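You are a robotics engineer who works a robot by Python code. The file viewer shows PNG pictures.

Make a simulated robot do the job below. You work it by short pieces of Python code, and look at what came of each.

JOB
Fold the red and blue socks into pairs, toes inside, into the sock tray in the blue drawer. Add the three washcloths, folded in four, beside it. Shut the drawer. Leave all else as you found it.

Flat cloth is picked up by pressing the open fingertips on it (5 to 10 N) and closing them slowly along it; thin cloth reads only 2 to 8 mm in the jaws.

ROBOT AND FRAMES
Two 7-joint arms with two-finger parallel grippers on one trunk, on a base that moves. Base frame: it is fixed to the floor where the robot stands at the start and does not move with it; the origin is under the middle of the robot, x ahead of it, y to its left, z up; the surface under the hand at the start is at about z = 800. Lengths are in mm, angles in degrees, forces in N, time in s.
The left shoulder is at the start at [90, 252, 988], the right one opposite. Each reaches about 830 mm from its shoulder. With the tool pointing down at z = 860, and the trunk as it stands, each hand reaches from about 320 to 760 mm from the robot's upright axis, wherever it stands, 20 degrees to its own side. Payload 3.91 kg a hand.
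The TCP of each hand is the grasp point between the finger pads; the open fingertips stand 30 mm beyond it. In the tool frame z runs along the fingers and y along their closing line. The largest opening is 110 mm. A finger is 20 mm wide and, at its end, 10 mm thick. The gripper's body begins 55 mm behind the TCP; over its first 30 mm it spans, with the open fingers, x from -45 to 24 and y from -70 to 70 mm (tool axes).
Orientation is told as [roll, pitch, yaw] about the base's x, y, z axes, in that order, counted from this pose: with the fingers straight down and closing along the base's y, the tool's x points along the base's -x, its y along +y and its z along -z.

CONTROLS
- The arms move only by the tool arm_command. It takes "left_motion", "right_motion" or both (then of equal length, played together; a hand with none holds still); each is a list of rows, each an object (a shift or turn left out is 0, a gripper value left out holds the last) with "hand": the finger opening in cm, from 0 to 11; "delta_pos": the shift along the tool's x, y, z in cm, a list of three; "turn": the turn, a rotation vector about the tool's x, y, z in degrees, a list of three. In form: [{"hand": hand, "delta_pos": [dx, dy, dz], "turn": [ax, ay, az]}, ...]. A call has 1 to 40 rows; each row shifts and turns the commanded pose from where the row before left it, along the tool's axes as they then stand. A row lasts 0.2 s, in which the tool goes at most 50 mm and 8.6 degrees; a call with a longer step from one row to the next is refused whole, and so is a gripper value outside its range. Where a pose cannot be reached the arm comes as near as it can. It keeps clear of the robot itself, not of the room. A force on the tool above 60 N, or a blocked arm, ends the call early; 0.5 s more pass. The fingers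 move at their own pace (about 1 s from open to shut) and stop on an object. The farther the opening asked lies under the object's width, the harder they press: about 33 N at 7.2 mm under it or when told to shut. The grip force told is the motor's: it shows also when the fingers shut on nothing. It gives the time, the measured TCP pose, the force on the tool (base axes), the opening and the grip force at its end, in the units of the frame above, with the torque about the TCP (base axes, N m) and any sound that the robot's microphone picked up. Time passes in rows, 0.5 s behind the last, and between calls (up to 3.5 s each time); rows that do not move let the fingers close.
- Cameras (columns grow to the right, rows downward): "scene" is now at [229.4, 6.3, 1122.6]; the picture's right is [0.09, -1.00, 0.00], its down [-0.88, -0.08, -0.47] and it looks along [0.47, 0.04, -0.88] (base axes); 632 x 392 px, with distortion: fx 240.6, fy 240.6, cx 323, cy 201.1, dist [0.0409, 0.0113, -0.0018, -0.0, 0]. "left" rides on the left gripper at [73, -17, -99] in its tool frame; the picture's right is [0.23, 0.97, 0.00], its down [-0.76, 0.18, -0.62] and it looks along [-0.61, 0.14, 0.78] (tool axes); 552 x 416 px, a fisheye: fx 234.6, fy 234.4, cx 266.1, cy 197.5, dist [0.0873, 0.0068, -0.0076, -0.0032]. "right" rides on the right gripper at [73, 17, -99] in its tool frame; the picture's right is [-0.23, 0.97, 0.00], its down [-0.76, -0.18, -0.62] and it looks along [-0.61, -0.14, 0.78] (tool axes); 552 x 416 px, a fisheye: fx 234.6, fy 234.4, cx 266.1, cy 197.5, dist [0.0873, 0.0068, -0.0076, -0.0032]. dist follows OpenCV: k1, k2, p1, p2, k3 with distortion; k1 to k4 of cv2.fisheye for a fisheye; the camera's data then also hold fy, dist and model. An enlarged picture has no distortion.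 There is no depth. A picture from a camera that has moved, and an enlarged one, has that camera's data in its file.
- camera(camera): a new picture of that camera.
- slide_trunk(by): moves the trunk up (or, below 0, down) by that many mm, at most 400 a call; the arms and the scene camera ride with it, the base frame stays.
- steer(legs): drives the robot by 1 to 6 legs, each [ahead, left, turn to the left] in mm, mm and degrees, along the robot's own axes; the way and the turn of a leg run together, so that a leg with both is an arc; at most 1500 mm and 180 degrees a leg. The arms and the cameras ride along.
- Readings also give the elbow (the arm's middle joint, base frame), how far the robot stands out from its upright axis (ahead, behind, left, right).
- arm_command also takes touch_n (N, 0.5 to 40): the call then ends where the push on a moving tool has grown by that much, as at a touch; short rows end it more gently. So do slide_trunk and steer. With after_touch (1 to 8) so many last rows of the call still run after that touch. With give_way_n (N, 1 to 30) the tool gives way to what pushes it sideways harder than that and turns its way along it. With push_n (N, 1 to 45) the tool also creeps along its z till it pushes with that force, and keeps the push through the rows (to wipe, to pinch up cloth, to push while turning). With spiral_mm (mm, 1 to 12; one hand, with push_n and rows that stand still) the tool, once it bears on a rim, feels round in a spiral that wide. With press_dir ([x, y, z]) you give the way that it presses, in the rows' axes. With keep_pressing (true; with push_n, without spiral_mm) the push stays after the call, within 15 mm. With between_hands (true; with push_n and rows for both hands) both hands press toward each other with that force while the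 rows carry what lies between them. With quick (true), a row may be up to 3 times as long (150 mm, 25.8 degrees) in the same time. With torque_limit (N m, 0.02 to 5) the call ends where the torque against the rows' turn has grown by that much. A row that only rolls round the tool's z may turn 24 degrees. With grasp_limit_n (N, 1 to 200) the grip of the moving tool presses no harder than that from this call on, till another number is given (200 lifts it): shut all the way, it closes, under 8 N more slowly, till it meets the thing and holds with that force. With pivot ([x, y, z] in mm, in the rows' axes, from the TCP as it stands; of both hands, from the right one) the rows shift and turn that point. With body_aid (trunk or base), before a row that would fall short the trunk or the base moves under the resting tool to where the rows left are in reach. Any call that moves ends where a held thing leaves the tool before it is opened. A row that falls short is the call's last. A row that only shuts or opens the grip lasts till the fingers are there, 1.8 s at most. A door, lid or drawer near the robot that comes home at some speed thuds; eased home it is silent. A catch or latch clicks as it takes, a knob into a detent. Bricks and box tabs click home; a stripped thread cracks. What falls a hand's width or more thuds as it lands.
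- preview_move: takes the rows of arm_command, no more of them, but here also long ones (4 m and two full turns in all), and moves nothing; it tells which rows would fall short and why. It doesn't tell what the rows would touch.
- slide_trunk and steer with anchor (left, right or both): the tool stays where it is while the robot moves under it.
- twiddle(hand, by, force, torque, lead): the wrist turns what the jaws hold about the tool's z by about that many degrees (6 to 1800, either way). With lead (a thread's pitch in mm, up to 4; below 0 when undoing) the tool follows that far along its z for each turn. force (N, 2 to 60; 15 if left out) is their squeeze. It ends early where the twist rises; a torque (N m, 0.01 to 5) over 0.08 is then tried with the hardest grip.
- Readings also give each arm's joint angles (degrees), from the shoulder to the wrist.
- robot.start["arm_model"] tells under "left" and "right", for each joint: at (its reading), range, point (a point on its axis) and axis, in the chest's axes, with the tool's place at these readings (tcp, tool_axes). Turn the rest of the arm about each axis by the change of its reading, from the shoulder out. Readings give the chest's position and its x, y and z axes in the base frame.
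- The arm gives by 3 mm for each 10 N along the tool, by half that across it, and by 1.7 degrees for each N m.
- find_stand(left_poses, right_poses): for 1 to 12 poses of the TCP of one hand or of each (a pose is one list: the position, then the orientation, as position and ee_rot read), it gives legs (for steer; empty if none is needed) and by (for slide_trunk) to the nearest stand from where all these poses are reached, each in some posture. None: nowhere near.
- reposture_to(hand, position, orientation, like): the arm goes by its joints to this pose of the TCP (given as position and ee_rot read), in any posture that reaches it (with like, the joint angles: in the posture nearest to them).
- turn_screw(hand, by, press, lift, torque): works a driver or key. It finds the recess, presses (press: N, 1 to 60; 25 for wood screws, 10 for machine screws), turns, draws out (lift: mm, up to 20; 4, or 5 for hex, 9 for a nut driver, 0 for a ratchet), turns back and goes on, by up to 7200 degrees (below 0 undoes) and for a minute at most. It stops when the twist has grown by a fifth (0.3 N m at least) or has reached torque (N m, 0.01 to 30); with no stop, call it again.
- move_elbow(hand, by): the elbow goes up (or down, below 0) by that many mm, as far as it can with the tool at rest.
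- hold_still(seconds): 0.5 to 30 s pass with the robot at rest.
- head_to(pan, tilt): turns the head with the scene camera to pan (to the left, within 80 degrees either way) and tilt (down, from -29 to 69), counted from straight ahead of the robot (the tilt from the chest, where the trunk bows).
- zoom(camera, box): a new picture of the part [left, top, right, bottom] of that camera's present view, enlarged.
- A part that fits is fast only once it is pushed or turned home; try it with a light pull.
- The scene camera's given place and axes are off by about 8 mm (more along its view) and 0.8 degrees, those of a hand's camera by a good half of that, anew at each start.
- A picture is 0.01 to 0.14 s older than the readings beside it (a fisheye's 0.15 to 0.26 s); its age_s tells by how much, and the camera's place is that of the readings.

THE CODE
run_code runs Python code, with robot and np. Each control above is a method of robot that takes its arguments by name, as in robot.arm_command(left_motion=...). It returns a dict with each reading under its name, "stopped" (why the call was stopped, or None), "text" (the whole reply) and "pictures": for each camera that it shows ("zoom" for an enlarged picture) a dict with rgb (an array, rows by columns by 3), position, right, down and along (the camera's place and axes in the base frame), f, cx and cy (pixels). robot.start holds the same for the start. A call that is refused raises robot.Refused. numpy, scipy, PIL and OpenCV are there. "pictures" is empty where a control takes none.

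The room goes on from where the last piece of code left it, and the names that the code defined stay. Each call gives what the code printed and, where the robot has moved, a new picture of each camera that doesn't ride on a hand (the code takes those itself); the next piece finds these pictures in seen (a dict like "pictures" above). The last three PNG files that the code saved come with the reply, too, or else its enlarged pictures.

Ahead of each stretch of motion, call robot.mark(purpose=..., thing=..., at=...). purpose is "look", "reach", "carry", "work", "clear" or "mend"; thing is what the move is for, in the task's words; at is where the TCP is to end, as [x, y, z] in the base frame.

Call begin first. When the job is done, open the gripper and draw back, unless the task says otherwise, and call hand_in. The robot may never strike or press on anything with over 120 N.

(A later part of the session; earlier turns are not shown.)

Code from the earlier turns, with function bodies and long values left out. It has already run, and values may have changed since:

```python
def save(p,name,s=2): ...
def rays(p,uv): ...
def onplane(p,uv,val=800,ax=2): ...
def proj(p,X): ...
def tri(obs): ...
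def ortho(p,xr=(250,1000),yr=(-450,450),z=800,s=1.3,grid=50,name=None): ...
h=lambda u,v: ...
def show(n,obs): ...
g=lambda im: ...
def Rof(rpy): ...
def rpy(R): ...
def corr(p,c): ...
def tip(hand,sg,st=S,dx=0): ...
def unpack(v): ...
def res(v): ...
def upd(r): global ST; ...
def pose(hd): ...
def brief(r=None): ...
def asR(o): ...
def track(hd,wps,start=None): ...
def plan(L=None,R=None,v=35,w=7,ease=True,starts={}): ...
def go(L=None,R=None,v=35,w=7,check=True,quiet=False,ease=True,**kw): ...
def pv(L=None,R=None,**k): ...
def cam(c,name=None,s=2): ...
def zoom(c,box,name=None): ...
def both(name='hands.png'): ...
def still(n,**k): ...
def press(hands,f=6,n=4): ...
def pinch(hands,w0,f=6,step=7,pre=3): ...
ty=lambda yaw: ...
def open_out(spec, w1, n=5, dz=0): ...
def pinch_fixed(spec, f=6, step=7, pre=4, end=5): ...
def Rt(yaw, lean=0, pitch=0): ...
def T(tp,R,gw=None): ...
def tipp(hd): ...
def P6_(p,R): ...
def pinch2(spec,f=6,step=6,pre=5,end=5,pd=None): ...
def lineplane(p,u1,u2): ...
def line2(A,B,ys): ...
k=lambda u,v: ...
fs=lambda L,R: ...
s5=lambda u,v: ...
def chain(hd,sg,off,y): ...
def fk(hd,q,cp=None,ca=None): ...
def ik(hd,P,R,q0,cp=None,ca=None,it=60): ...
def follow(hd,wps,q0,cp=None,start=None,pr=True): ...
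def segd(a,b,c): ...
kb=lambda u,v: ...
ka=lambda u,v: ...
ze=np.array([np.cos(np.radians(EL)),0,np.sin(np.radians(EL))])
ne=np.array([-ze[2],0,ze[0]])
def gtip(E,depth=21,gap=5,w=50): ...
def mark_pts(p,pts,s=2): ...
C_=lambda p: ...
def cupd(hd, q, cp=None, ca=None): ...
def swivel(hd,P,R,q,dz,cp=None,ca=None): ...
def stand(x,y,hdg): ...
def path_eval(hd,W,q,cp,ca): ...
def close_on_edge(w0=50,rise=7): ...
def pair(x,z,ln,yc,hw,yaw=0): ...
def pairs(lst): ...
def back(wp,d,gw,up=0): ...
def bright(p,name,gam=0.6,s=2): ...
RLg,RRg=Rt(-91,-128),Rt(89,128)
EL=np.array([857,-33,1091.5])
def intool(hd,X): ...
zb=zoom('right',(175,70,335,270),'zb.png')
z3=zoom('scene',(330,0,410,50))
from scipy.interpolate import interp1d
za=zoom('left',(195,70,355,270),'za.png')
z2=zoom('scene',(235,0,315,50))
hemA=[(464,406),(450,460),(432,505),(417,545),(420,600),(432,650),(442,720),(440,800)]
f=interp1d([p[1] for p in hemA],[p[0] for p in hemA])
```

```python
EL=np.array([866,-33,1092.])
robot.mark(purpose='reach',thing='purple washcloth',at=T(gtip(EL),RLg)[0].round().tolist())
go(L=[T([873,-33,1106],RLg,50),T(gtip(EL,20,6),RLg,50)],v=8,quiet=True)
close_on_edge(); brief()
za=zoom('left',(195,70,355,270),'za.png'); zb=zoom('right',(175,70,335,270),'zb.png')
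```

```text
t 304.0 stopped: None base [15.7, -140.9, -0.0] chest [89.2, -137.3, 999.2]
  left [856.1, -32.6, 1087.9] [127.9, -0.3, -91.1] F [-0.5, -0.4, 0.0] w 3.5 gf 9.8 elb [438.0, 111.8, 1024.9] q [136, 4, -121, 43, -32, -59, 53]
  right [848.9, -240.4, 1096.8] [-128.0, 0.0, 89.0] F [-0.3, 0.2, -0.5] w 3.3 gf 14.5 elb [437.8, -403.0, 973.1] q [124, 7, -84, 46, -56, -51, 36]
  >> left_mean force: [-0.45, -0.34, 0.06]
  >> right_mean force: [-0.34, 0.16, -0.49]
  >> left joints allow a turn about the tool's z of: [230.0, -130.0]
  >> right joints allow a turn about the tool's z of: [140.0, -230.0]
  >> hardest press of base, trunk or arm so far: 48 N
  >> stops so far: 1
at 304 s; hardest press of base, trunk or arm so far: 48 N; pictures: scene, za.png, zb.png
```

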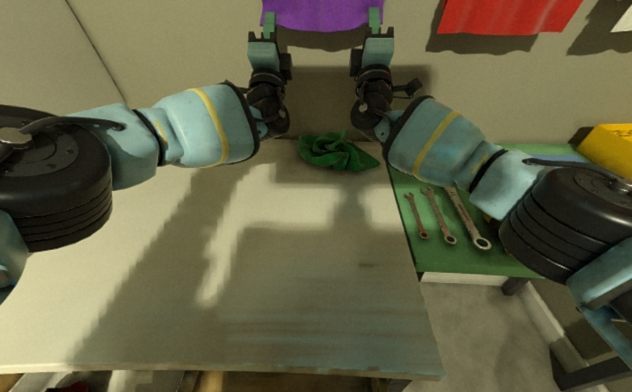

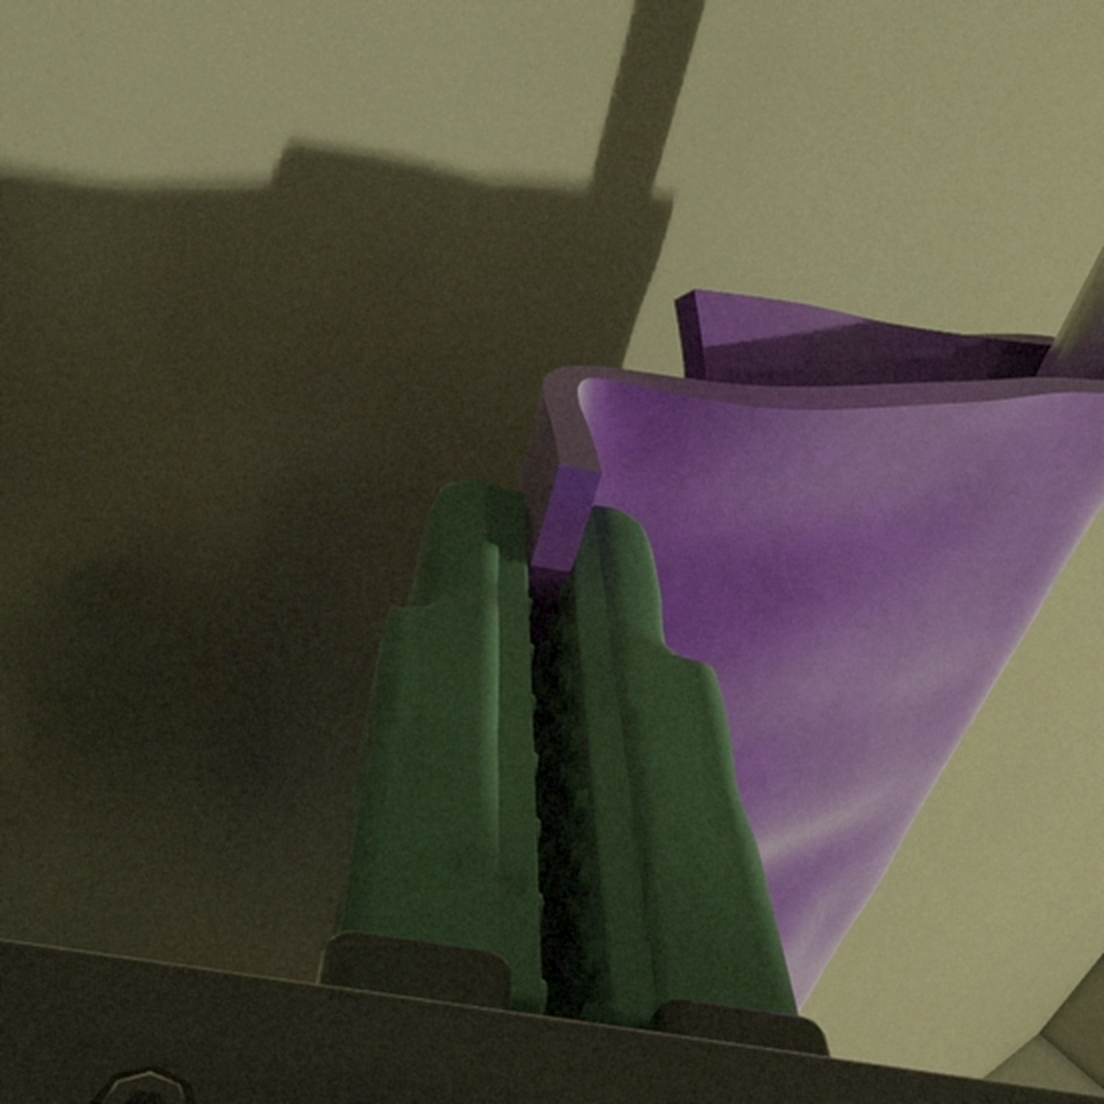

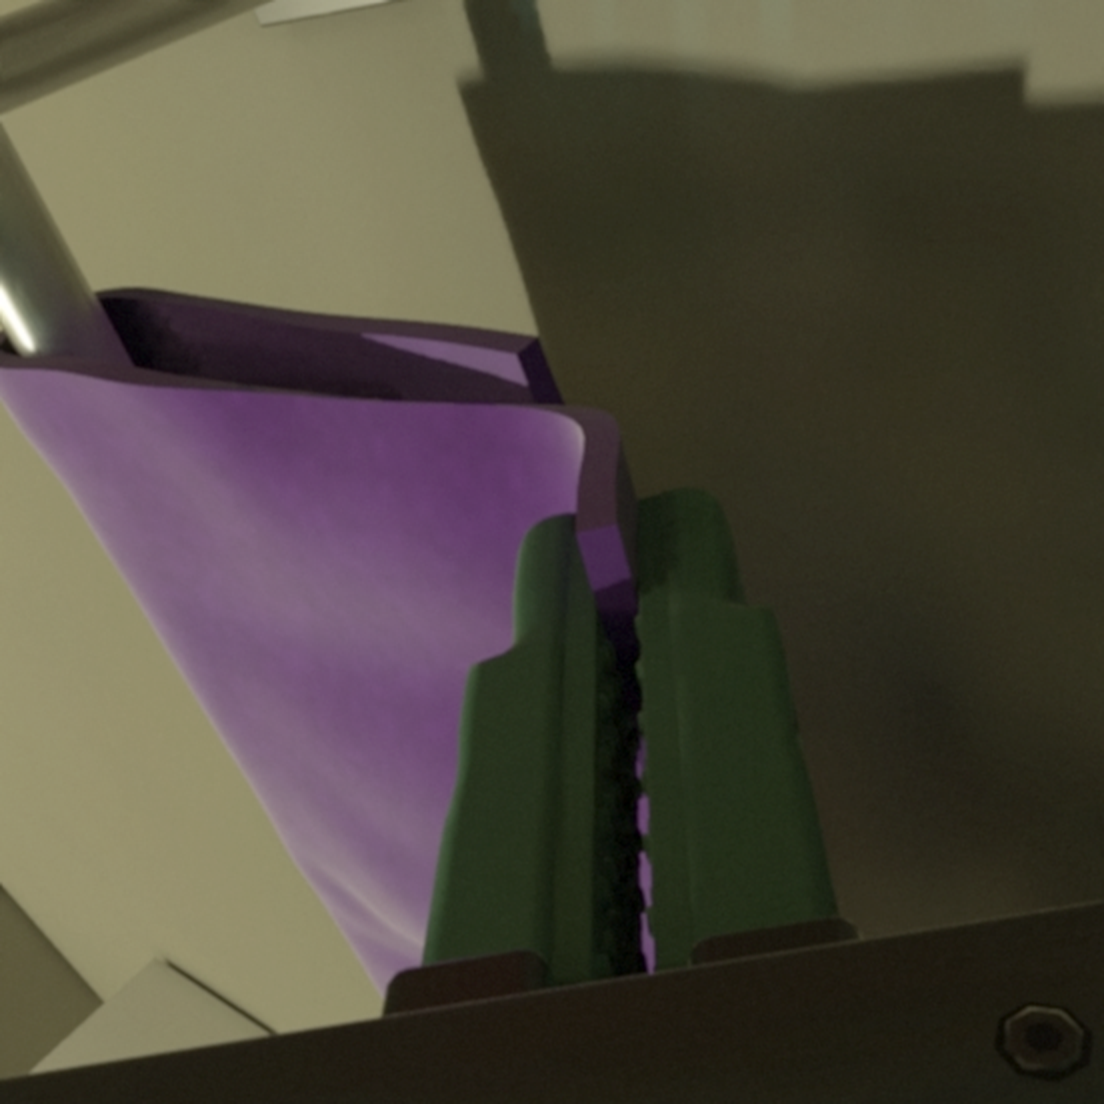

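```python
yc=-136.5
robot.mark(purpose='carry',thing='purple washcloth',at=[613,yc+105,1139])
upd(robot.arm_command(left_motion=still(1,hand=0),right_motion=still(1,hand=0)))
L,R=pairs([(825,1108,116,yc,103.5),(745,1118,96,yc,104),(670,1132,76,yc,104.5),(640,1125,62,yc,105)])
r=go(L,R,v=25,w=6)
a,b=both(); ps=cam('scene','s.png')
```

```text
t 307.7 stopped: None base [15.7, -140.9, -0.0] chest [89.1, -137.2, 998.9]
  left [613.3, -30.7, 1139.4] [62.0, 0.0, -90.4] F [-0.5, -0.9, -0.2] w 3.5 gf 9.5 elb [376.9, 252.9, 1125.1] q [152, 30, -78, 104, 58, -90, -19]
  right [613.1, -240.9, 1139.1] [-62.0, 0.1, 90.0] F [-0.4, 0.7, -0.9] w 3.3 gf 14.7 elb [402.2, -508.9, 1081.2] q [142, 26, -65, 104, 50, -99, -25]
  >> left joints allow a turn about the tool's z of: [160.0, -220.0]
  >> right joints allow a turn about the tool's z of: [220.0, -160.0]
  >> hardest press of base, trunk or arm so far: 48 N
  >> stops so far: 1
at 308 s; hardest press of base, trunk or arm so far: 48 N; pictures: scene, hands.png, s.png
```

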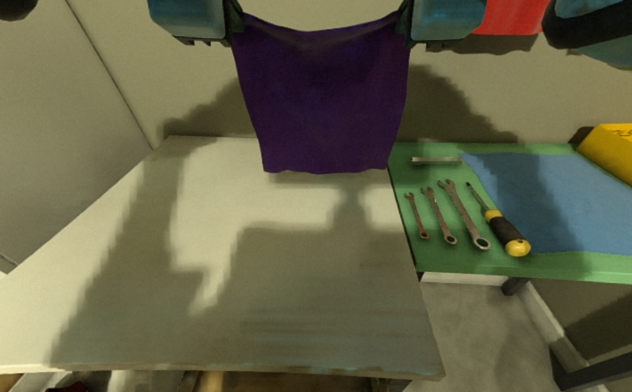

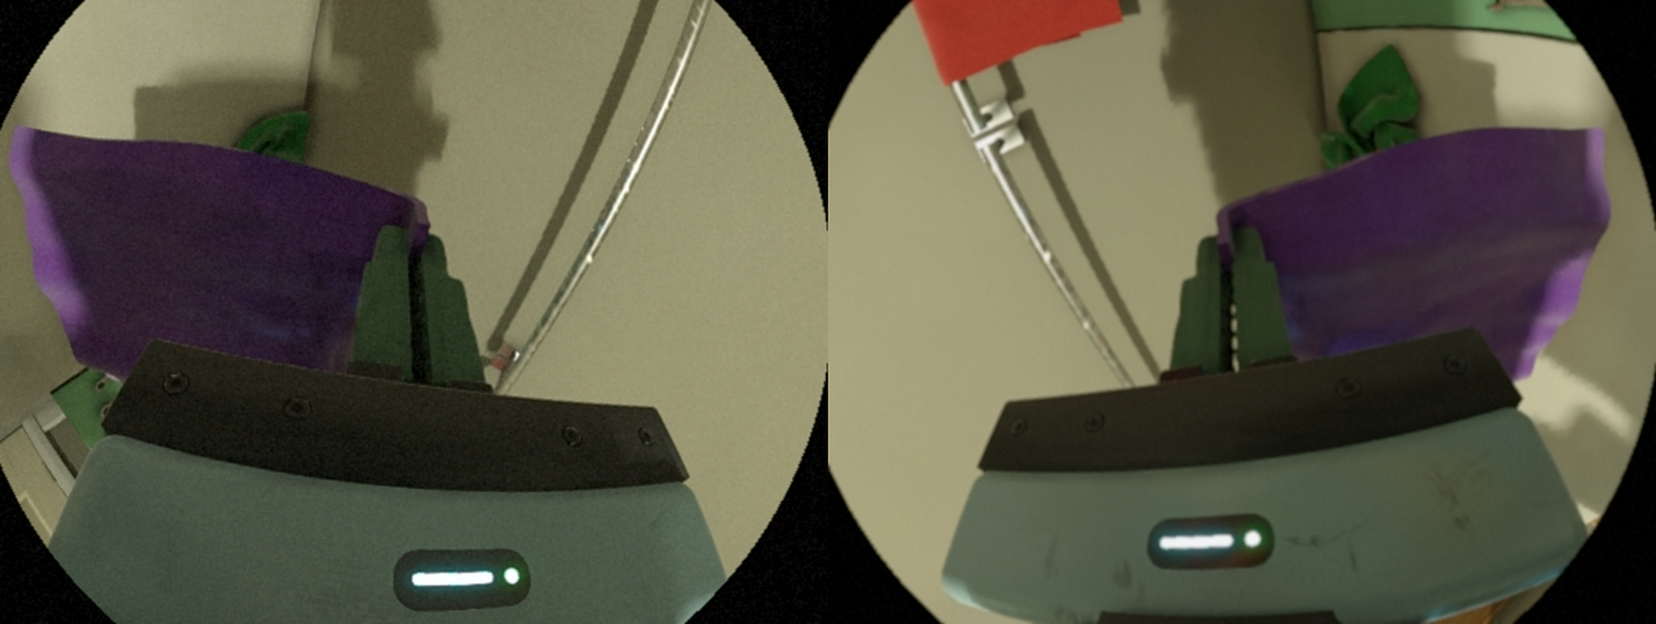

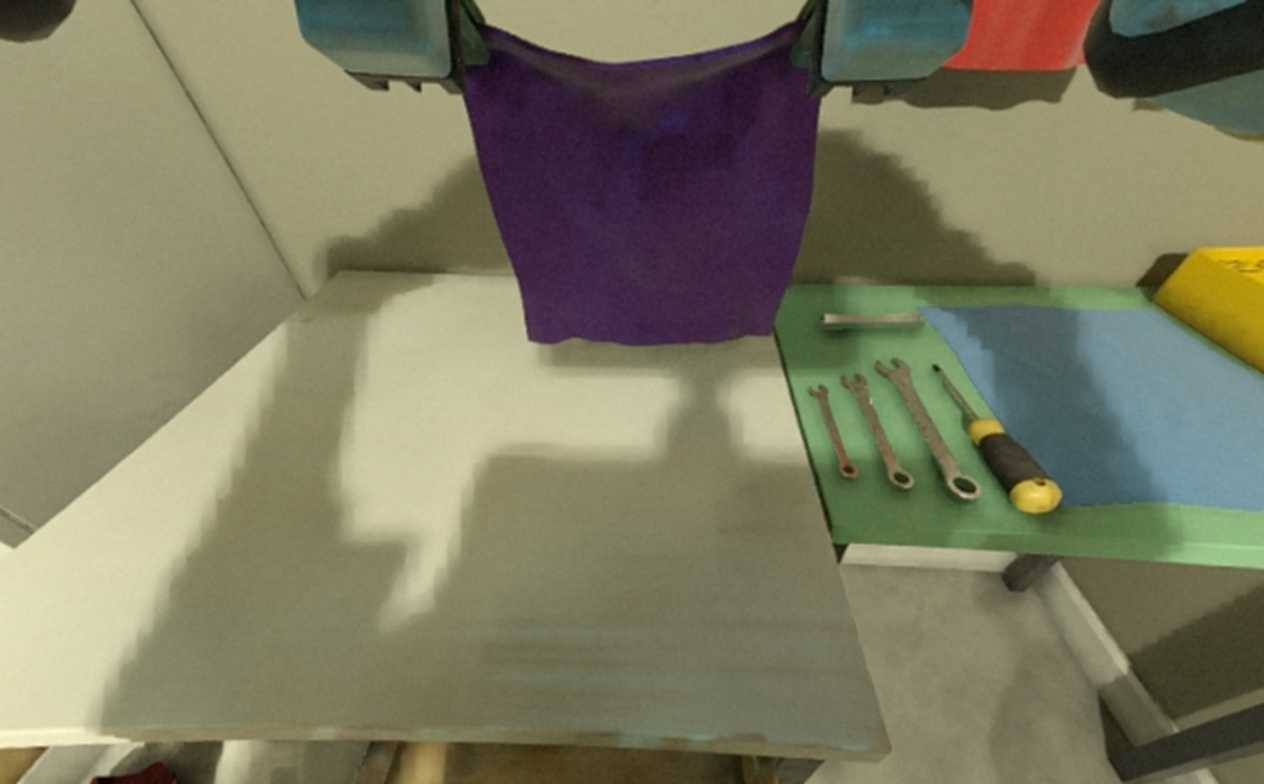

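```python
CL,e1=tri([(ps,h(528,340)),(a,ka(18,127)),(b,kb(1530,377))]); CR,e2=tri([(ps,h(772,334)),(b,kb(1603,129)),(a,ka(74,355))])
print(CL,e1,CR,e2)
print(tri([(ps,h(528,340)),(a,ka(18,127))]),tri([(ps,h(772,334)),(b,kb(1603,129))]))
print(tipp('left'),tipp('right'))
```

```text
[566.7 -32.9 922.3] [18.284716415001277, 30.34353122574426, 16.382462039369976] [ 567.2 -237.1  911.8] [24.971909145376518, 26.622293730540516, 32.954245797055954]
(array([571.9, -26.2, 936.5]), [15.845310094258263, 29.20531116989797]) (array([ 564.8, -254.2,  951.2]), [11.971341205156607, 22.14940078409822])
[ 639.8  -30.9 1125.3] [ 639.6 -240.9 1125. ]
at 308 s; hardest press of base, trunk or arm so far: 48 N; pictures: none, as the robot has not moved
```

```python
robot.mark(purpose='carry',thing='purple washcloth',at=[487,yc+105,1139])
upd(robot.steer(legs=[[-126,4,0]])); brief()
L,R=pairs([(478,1090,48,yc,107)])
r=go(L,R,v=15,w=5)
a,b=both(); ps=cam('scene','s.png')
```

```text
t 309.8 stopped: None base [-113.6, -134.2, -0.2] chest [-37.7, -132.5, 998.9]
  left [486.7, -26.7, 1139.2] [62.1, 0.0, -90.5] F [-0.4, -0.6, -0.1] w 3.5 gf 9.6 elb [251.0, 256.9, 1125.1] q [152, 30, -78, 104, 58, -90, -19]
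  right [486.4, -236.8, 1139.5] [-62.1, 0.1, 89.9] F [-0.6, 0.5, -0.8] w 3.3 gf 15.3 elb [275.0, -505.0, 1081.0] q [142, 26, -65, 104, 50, -99, -25]
  >> hardest press of base, trunk or arm so far: 48 N
  >> stops so far: 1
t 311.6 stopped: None base [-114.0, -134.2, -0.2] chest [-37.7, -132.6, 999.0]
  left [456.1, -29.4, 1109.4] [47.9, -0.1, -90.2] F [-0.3, -0.5, -0.4] w 3.5 gf 9.6 elb [254.2, 251.9, 1124.0] q [152, 28, -76, 103, 71, -97, -19]
  right [455.6, -244.1, 1110.1] [-48.2, 0.0, 90.0] F [-0.1, 0.5, -0.9] w 3.3 gf 14.8 elb [267.0, -514.1, 1094.0] q [144, 27, -67, 104, 66, -104, -22]
  >> left joints allow a turn about the tool's z of: [150.0, -200.0]
  >> right joints allow a turn about the tool's z of: [200.0, -150.0]
  >> hardest press of base, trunk or arm so far: 48 N
  >> stops so far: 1
at 312 s; hardest press of base, trunk or arm so far: 48 N; pictures: scene, hands.png, s.png
```

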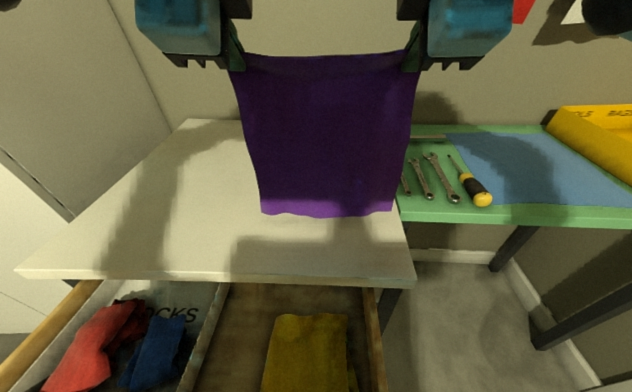

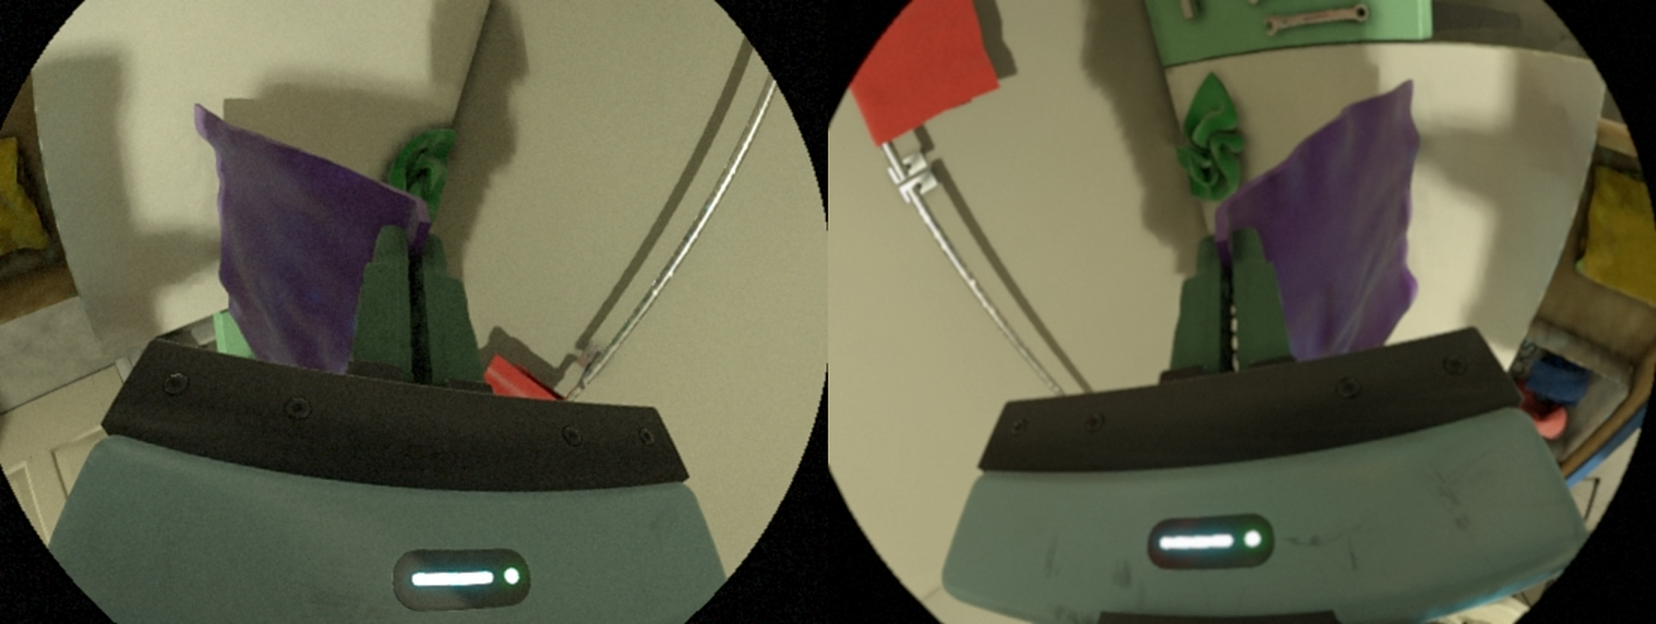

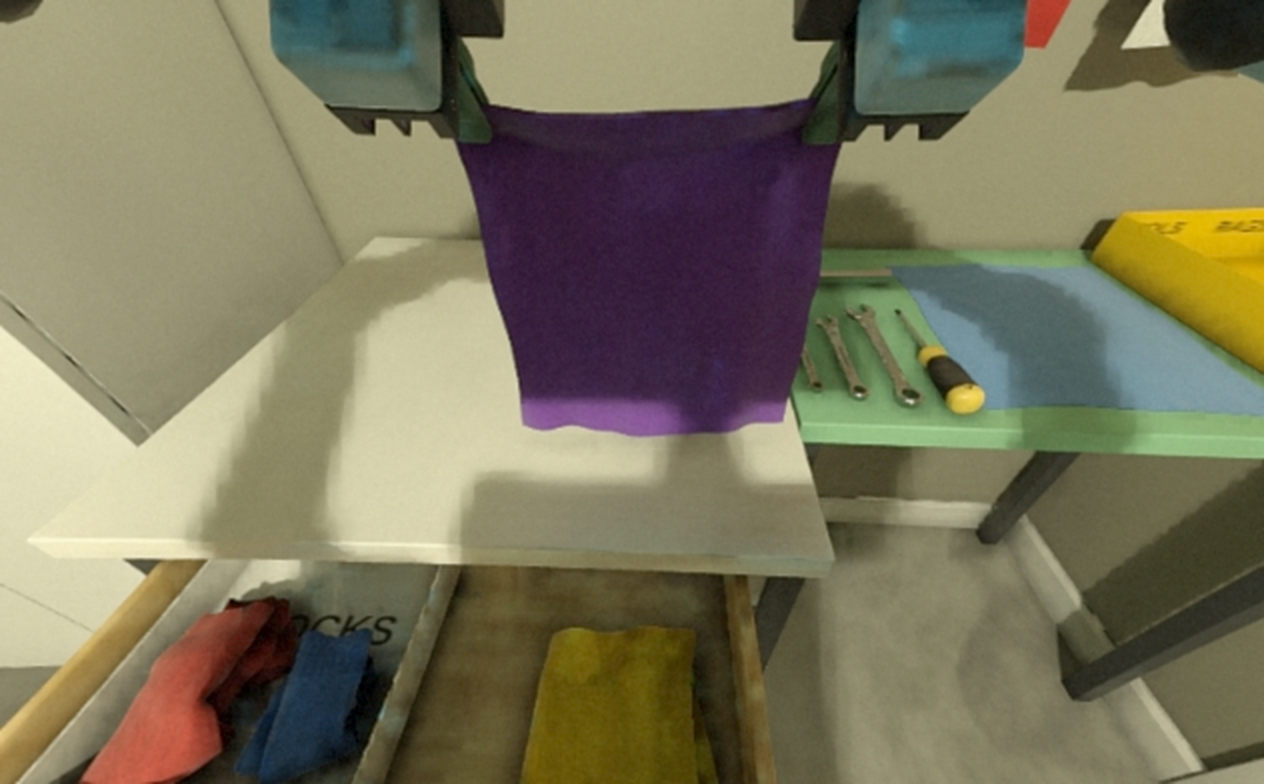

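```python
print(tri([(ps,h(523,425)),(a,ka(198,104))]),tri([(ps,h(783,421)),(b,kb(1412,80))]))
print(onplane(ps,[h(523,425),h(650,436),h(783,421)],485,0))
print(tipp('left'),tipp('right'))
```

```text
(array([491.6, -20.5, 820.7]), [5.090949580129933, 7.57599136984881]) (array([ 507.3, -275.8,  813.9]), [5.497984683668925, 8.086452579329752])
[[ 485.   -13.6  817.3]
 [ 485.  -143.2  801.8]
 [ 485.  -277.5  824.5]]
[ 478.4  -29.5 1089.3] [ 478.  -244.1 1090.1]
at 312 s; hardest press of base, trunk or arm so far: 48 N; pictures: none, as the robot has not moved
```

```python
yc=-132; hw=107
robot.mark(purpose='work',thing='purple washcloth',at=[506,yc+hw,845])
L,R=pairs([(474,1073,45,yc,hw),(502,1057,45,yc,hw),(560,997,45,yc,hw),(614,938,45,yc,hw)])
r=go(L,R,v=[10,12,18,18],quiet=True)
a,b=both(); ps=cam('scene','s.png'); brief()
```

```text
t 315.5 stopped: None base [-114.0, -134.2, -0.2] chest [-37.8, -132.6, 999.4]
  left [593.5, -25.4, 959.5] [45.2, 0.3, -89.6] F [-0.4, -0.5, -0.1] w 3.5 gf 9.7 elb [290.9, 226.9, 1039.0] q [135, 24, -85, 85, 57, -78, -27]
  right [592.7, -238.6, 957.8] [-45.0, 0.1, 89.9] F [-0.3, 0.6, -0.5] w 3.3 gf 14.9 elb [294.1, -489.0, 1018.9] q [131, 23, -79, 85, 54, -81, -29]
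  >> left joints allow a turn about the tool's z of: [150.0, -250.0]
  >> right joints allow a turn about the tool's z of: [250.0, -150.0]
  >> hardest press of base, trunk or arm so far: 48 N
  >> stops so far: 1
at 316 s; hardest press of base, trunk or arm so far: 48 N; pictures: scene, hands.png, s.png
```

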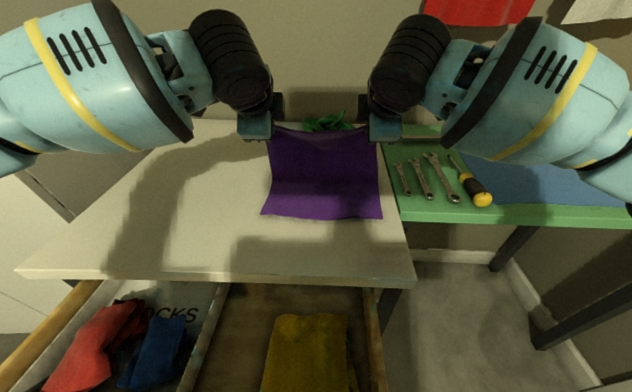

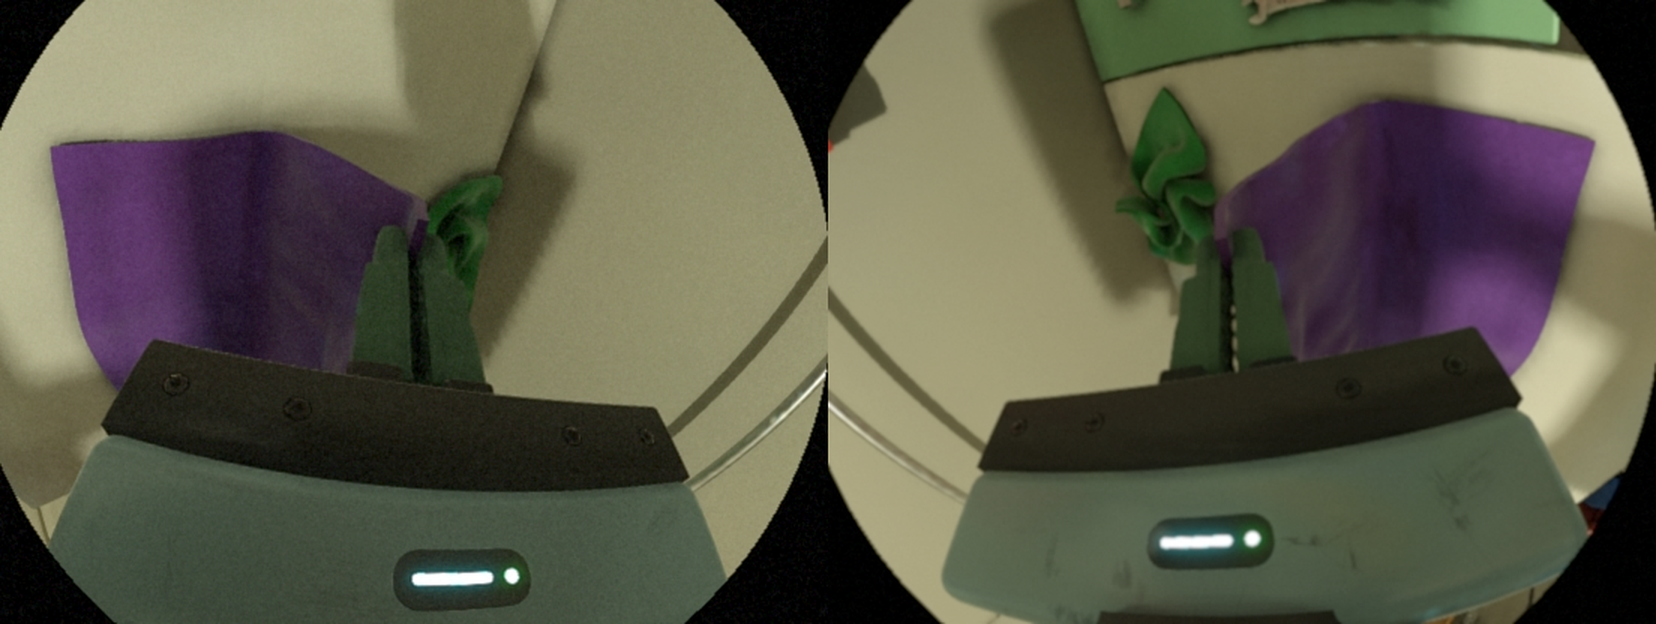

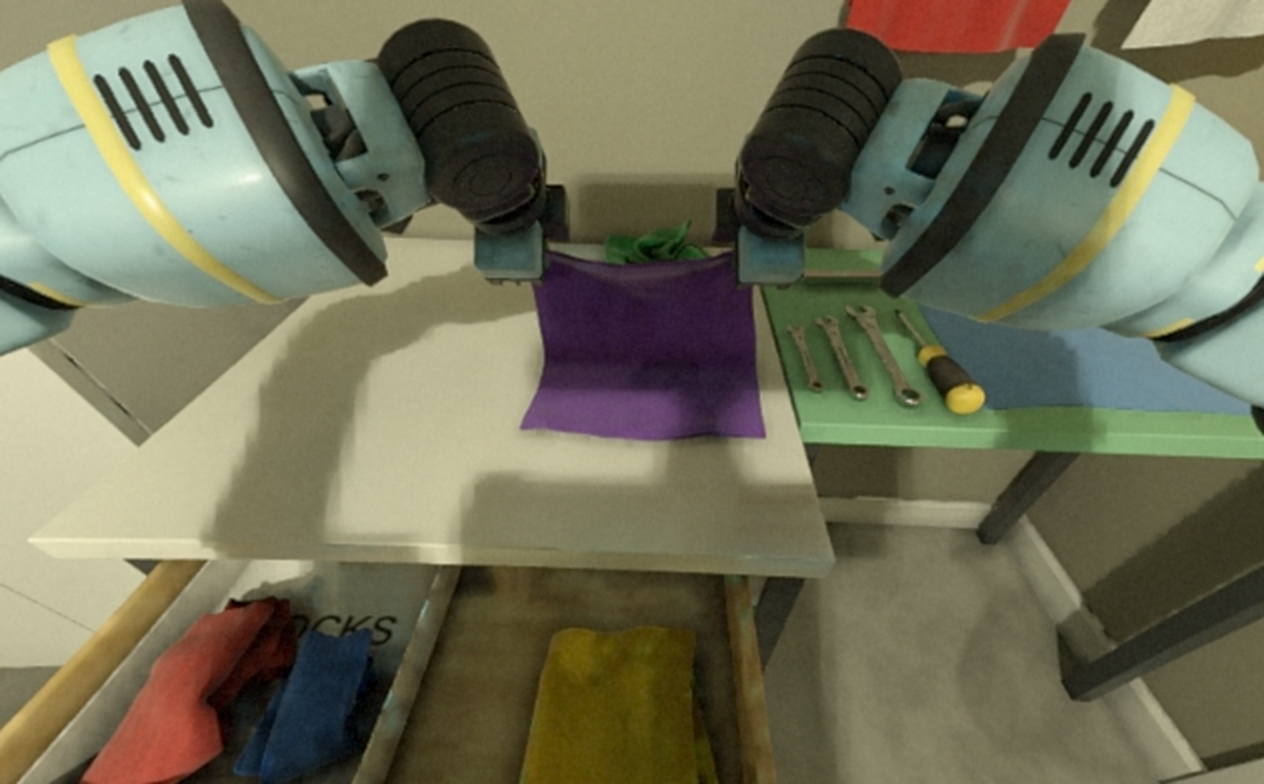

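```python
print(onplane(a,[ka(52,147)],804).round(),onplane(b,[kb(1594,141)],804).round(),onplane(ps,[h(521,429),h(640,439),h(765,437)],804).round())
G1=zoom('right',(175,50,275,185)); bright(G1,'g1.png',0.6)
G1a=zoom('left',(270,105,350,205)); bright(G1a,'g1a.png',0.6)
```

```text
[[501.  -7. 804.]] [[ 487. -263.  804.]] [[ 493.   -8.  804.]
 [ 479. -133.  804.]
 [ 482. -262.  804.]]
at 316 s; hardest press of base, trunk or arm so far: 48 N; pictures: g1.png, g1a.png
```

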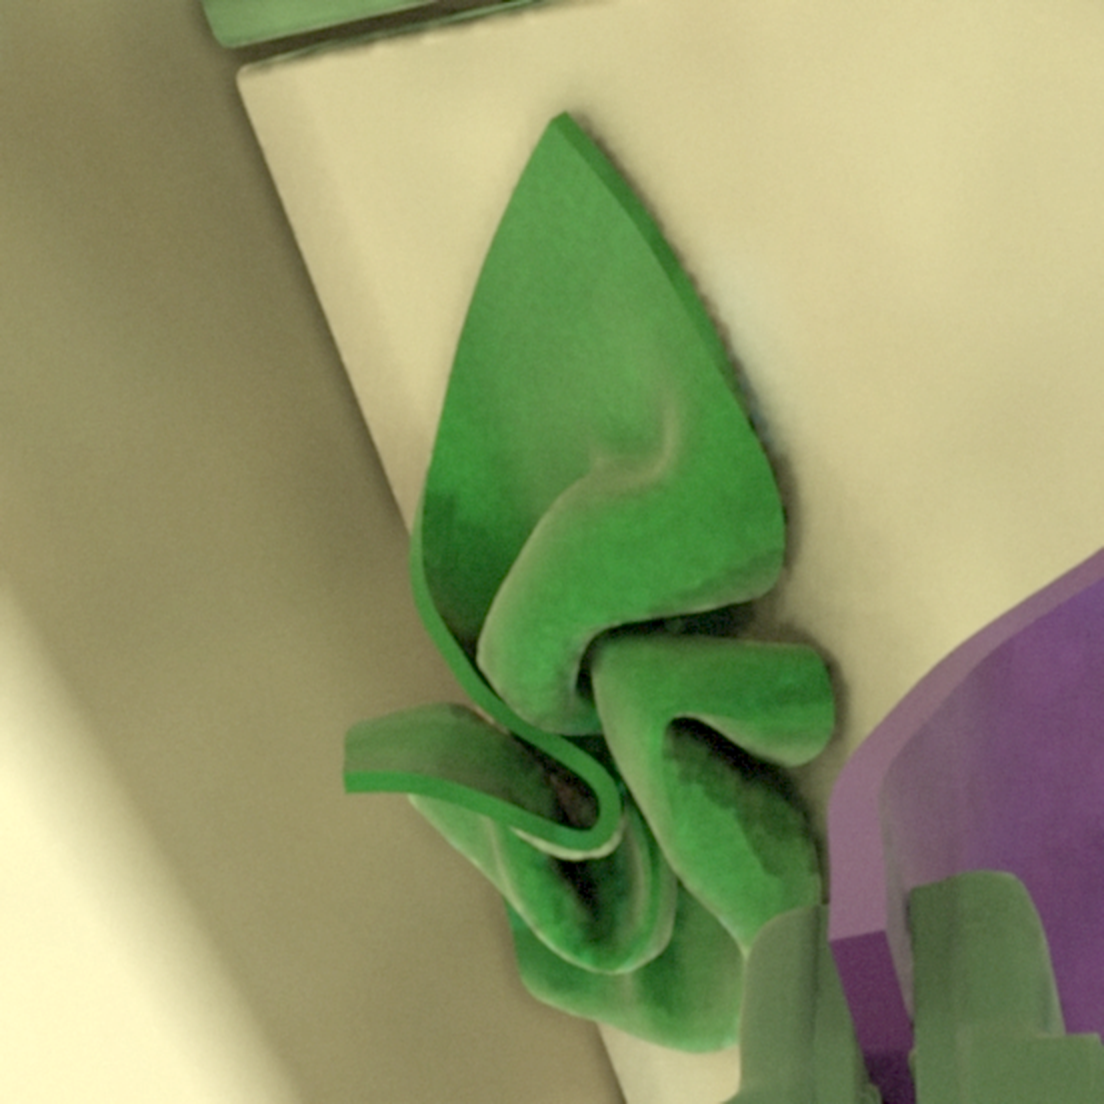

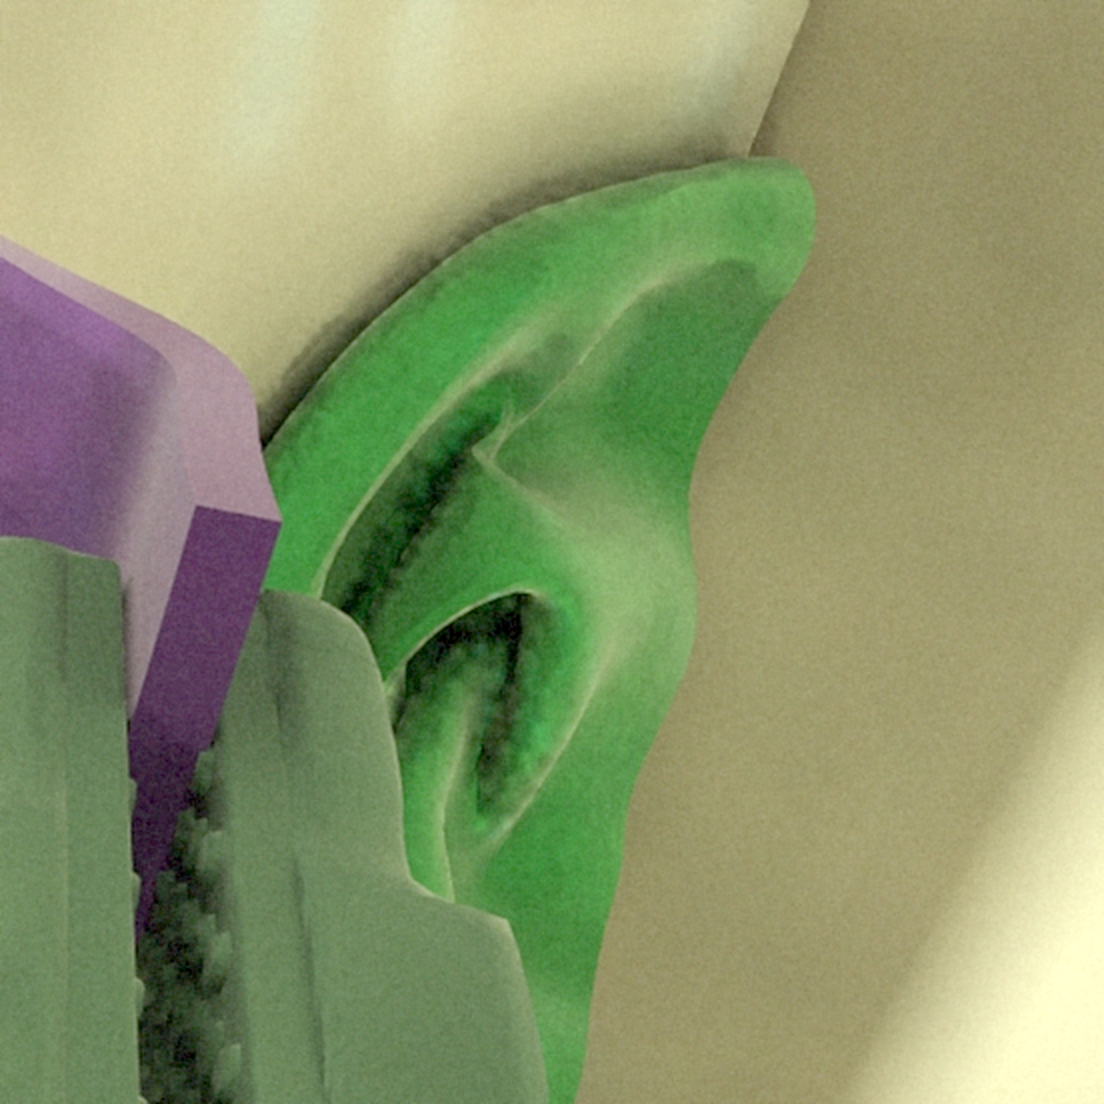

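```python
yc=-134
L,R=pairs([(626,926,45,yc,hw,-1),(592,912,45,yc,hw,-2),(551,873,45,yc,hw,-2.5),(524,822,45,yc,hw,-2.5)])
r=go(L,R,v=[10,14,16,14],quiet=True)
a,b=both(); brief()
za=zoom('left',(195,70,355,270),'za.png'); zb=zoom('right',(175,70,335,270),'zb.png')
```

```text
t 319.0 stopped: None base [-114.0, -134.2, -0.2] chest [-37.7, -132.6, 999.0]
  left [506.7, -25.7, 843.6] [45.0, -0.2, -92.5] F [-0.3, -0.6, 0.1] w 3.5 gf 9.8 elb [276.0, 273.9, 984.0] q [126, 33, -91, 110, 45, -78, -10]
  right [497.9, -240.7, 843.9] [-45.0, 0.1, 87.9] F [-0.3, 0.7, -0.5] w 3.3 gf 14.4 elb [277.0, -531.0, 959.1] q [120, 31, -84, 111, 42, -87, -9]
  >> left joints allow a turn about the tool's z of: [190.0, -260.0]
  >> right joints allow a turn about the tool's z of: [250.0, -200.0]
  >> hardest press of base, trunk or arm so far: 48 N
  >> stops so far: 1
at 319 s; hardest press of base, trunk or arm so far: 48 N; pictures: scene, hands.png, za.png, zb.png
```

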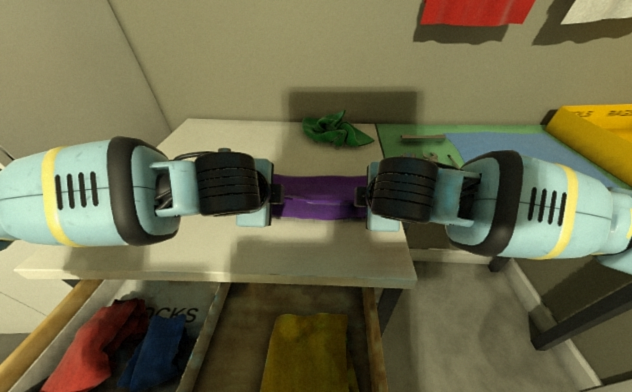

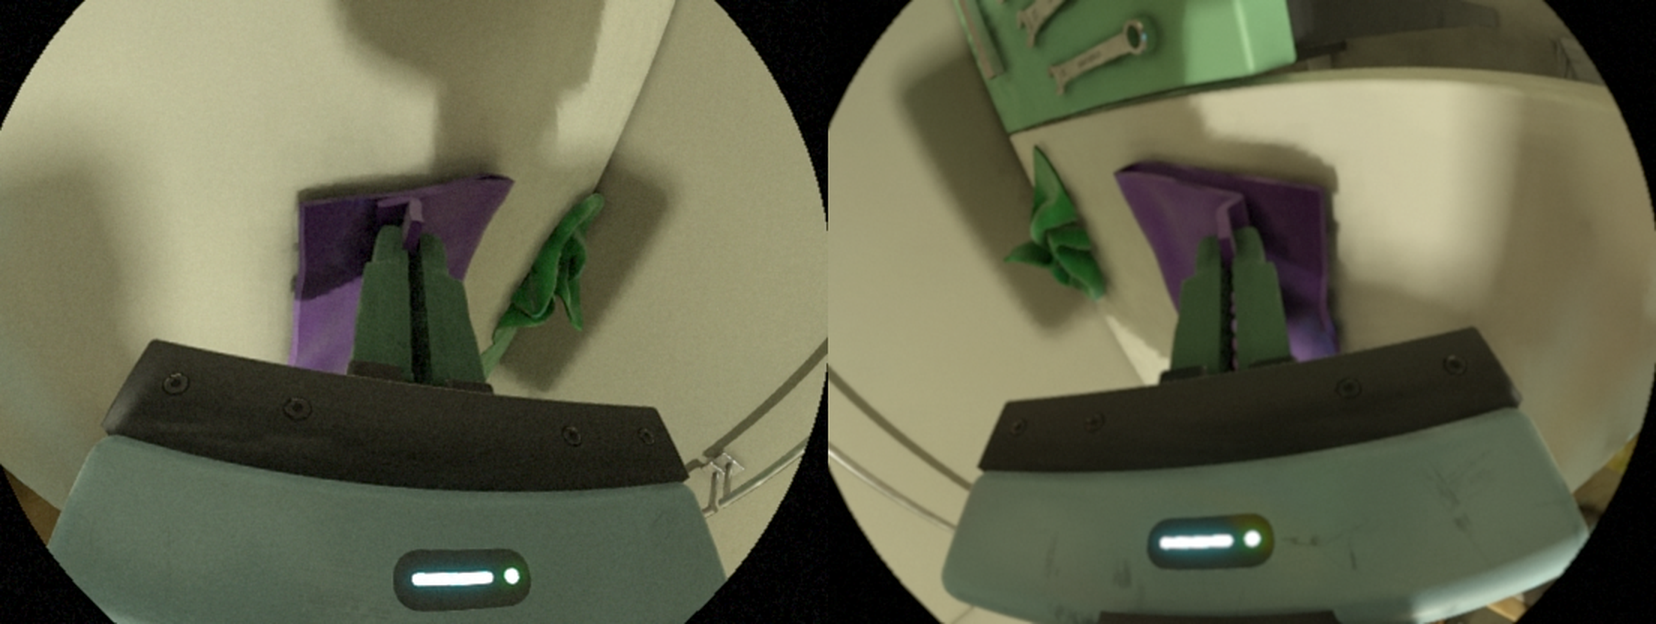

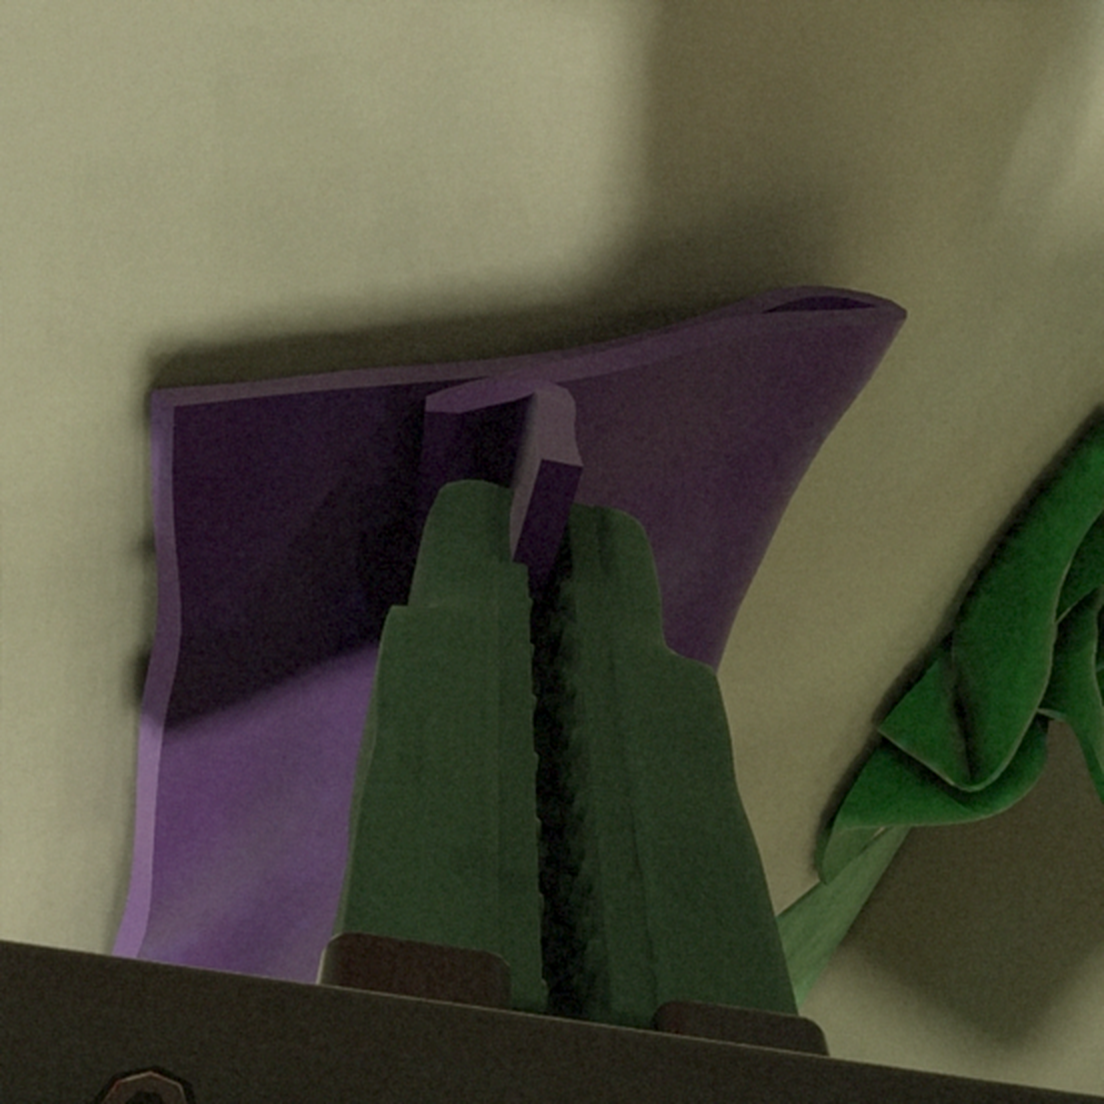

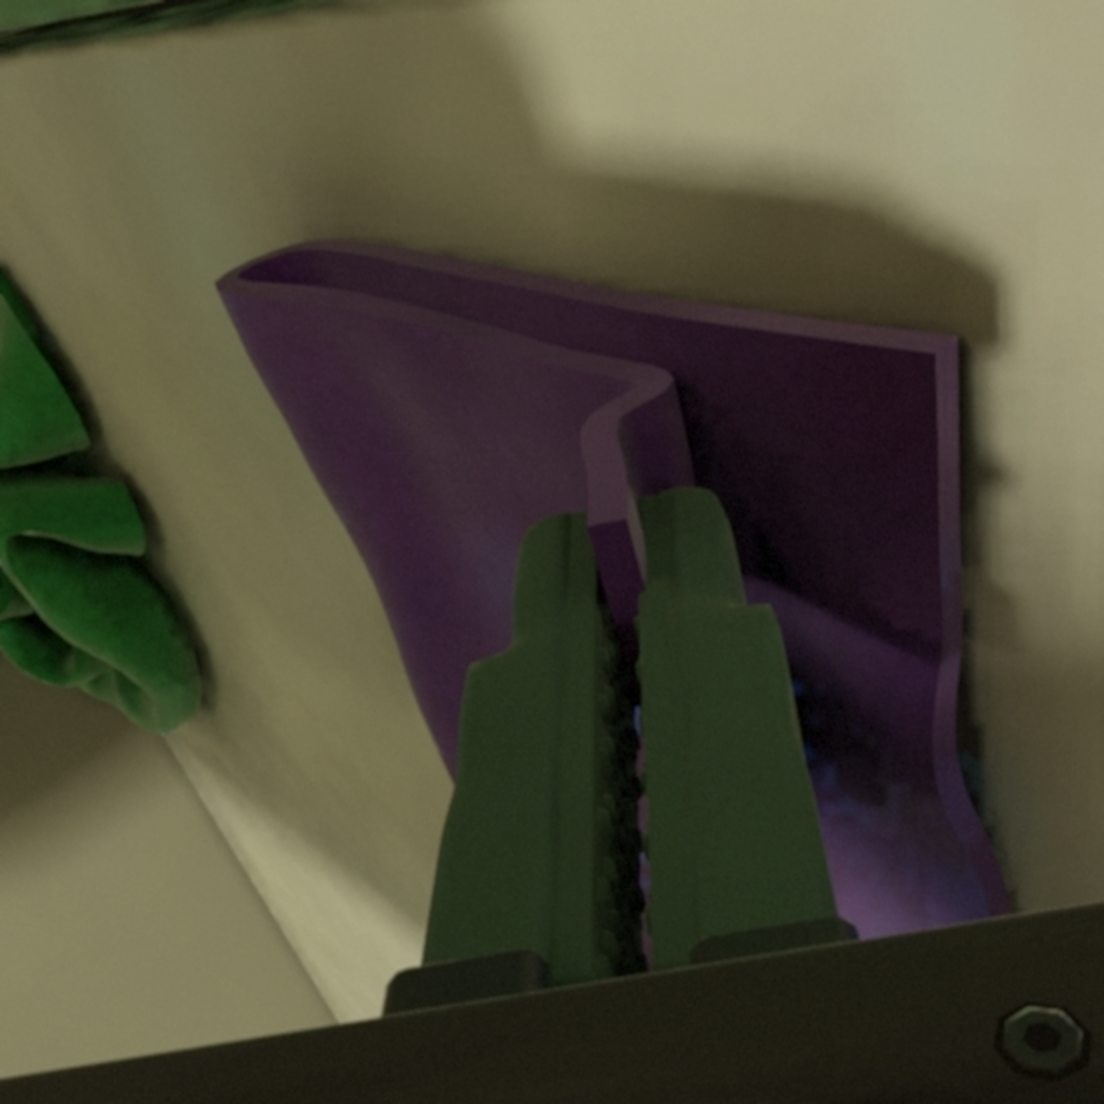

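```python
print('L low',onplane(za,[h(173,405)],805).round(),'fold',onplane(za,[h(905,313)],814).round(),'bulge',onplane(za,[h(428,405)],810).round(),'top',onplane(za,[h(550,388)],823).round(),'hem',onplane(za,[h(560,462)],832).round())
print('R low',onplane(zb,[h(935,352)],805).round(),'fold',onplane(zb,[h(218,285)],814).round(),'bulge',onplane(zb,[h(672,378)],811).round(),'top',onplane(zb,[h(595,425)],823).round(),'hem',onplane(zb,[h(605,522)],832).round())
print(tipp('left'),tipp('right'))
G2a=zoom('left',(310,120,410,250)); bright(G2a,'g2a.png',0.6)
G2s=zoom('scene',(292,100,382,156)); bright(G2s,'g2s.png',0.6)
```

```text
L low [[492.  -8. 805.]] fold [[634. -16. 814.]] bulge [[522. -12. 810.]] top [[527.  -5. 823.]] hem [[520.  -8. 832.]]
R low [[ 485. -264.  805.]] fold [[ 626. -270.  814.]] bulge [[ 518. -261.  811.]] top [[ 520. -260.  823.]] hem [[ 511. -254.  832.]]
[527.9 -26.7 822.4] [ 519.1 -241.5  822.7]
at 319 s; hardest press of base, trunk or arm so far: 48 N; pictures: g2a.png, g2s.png
```

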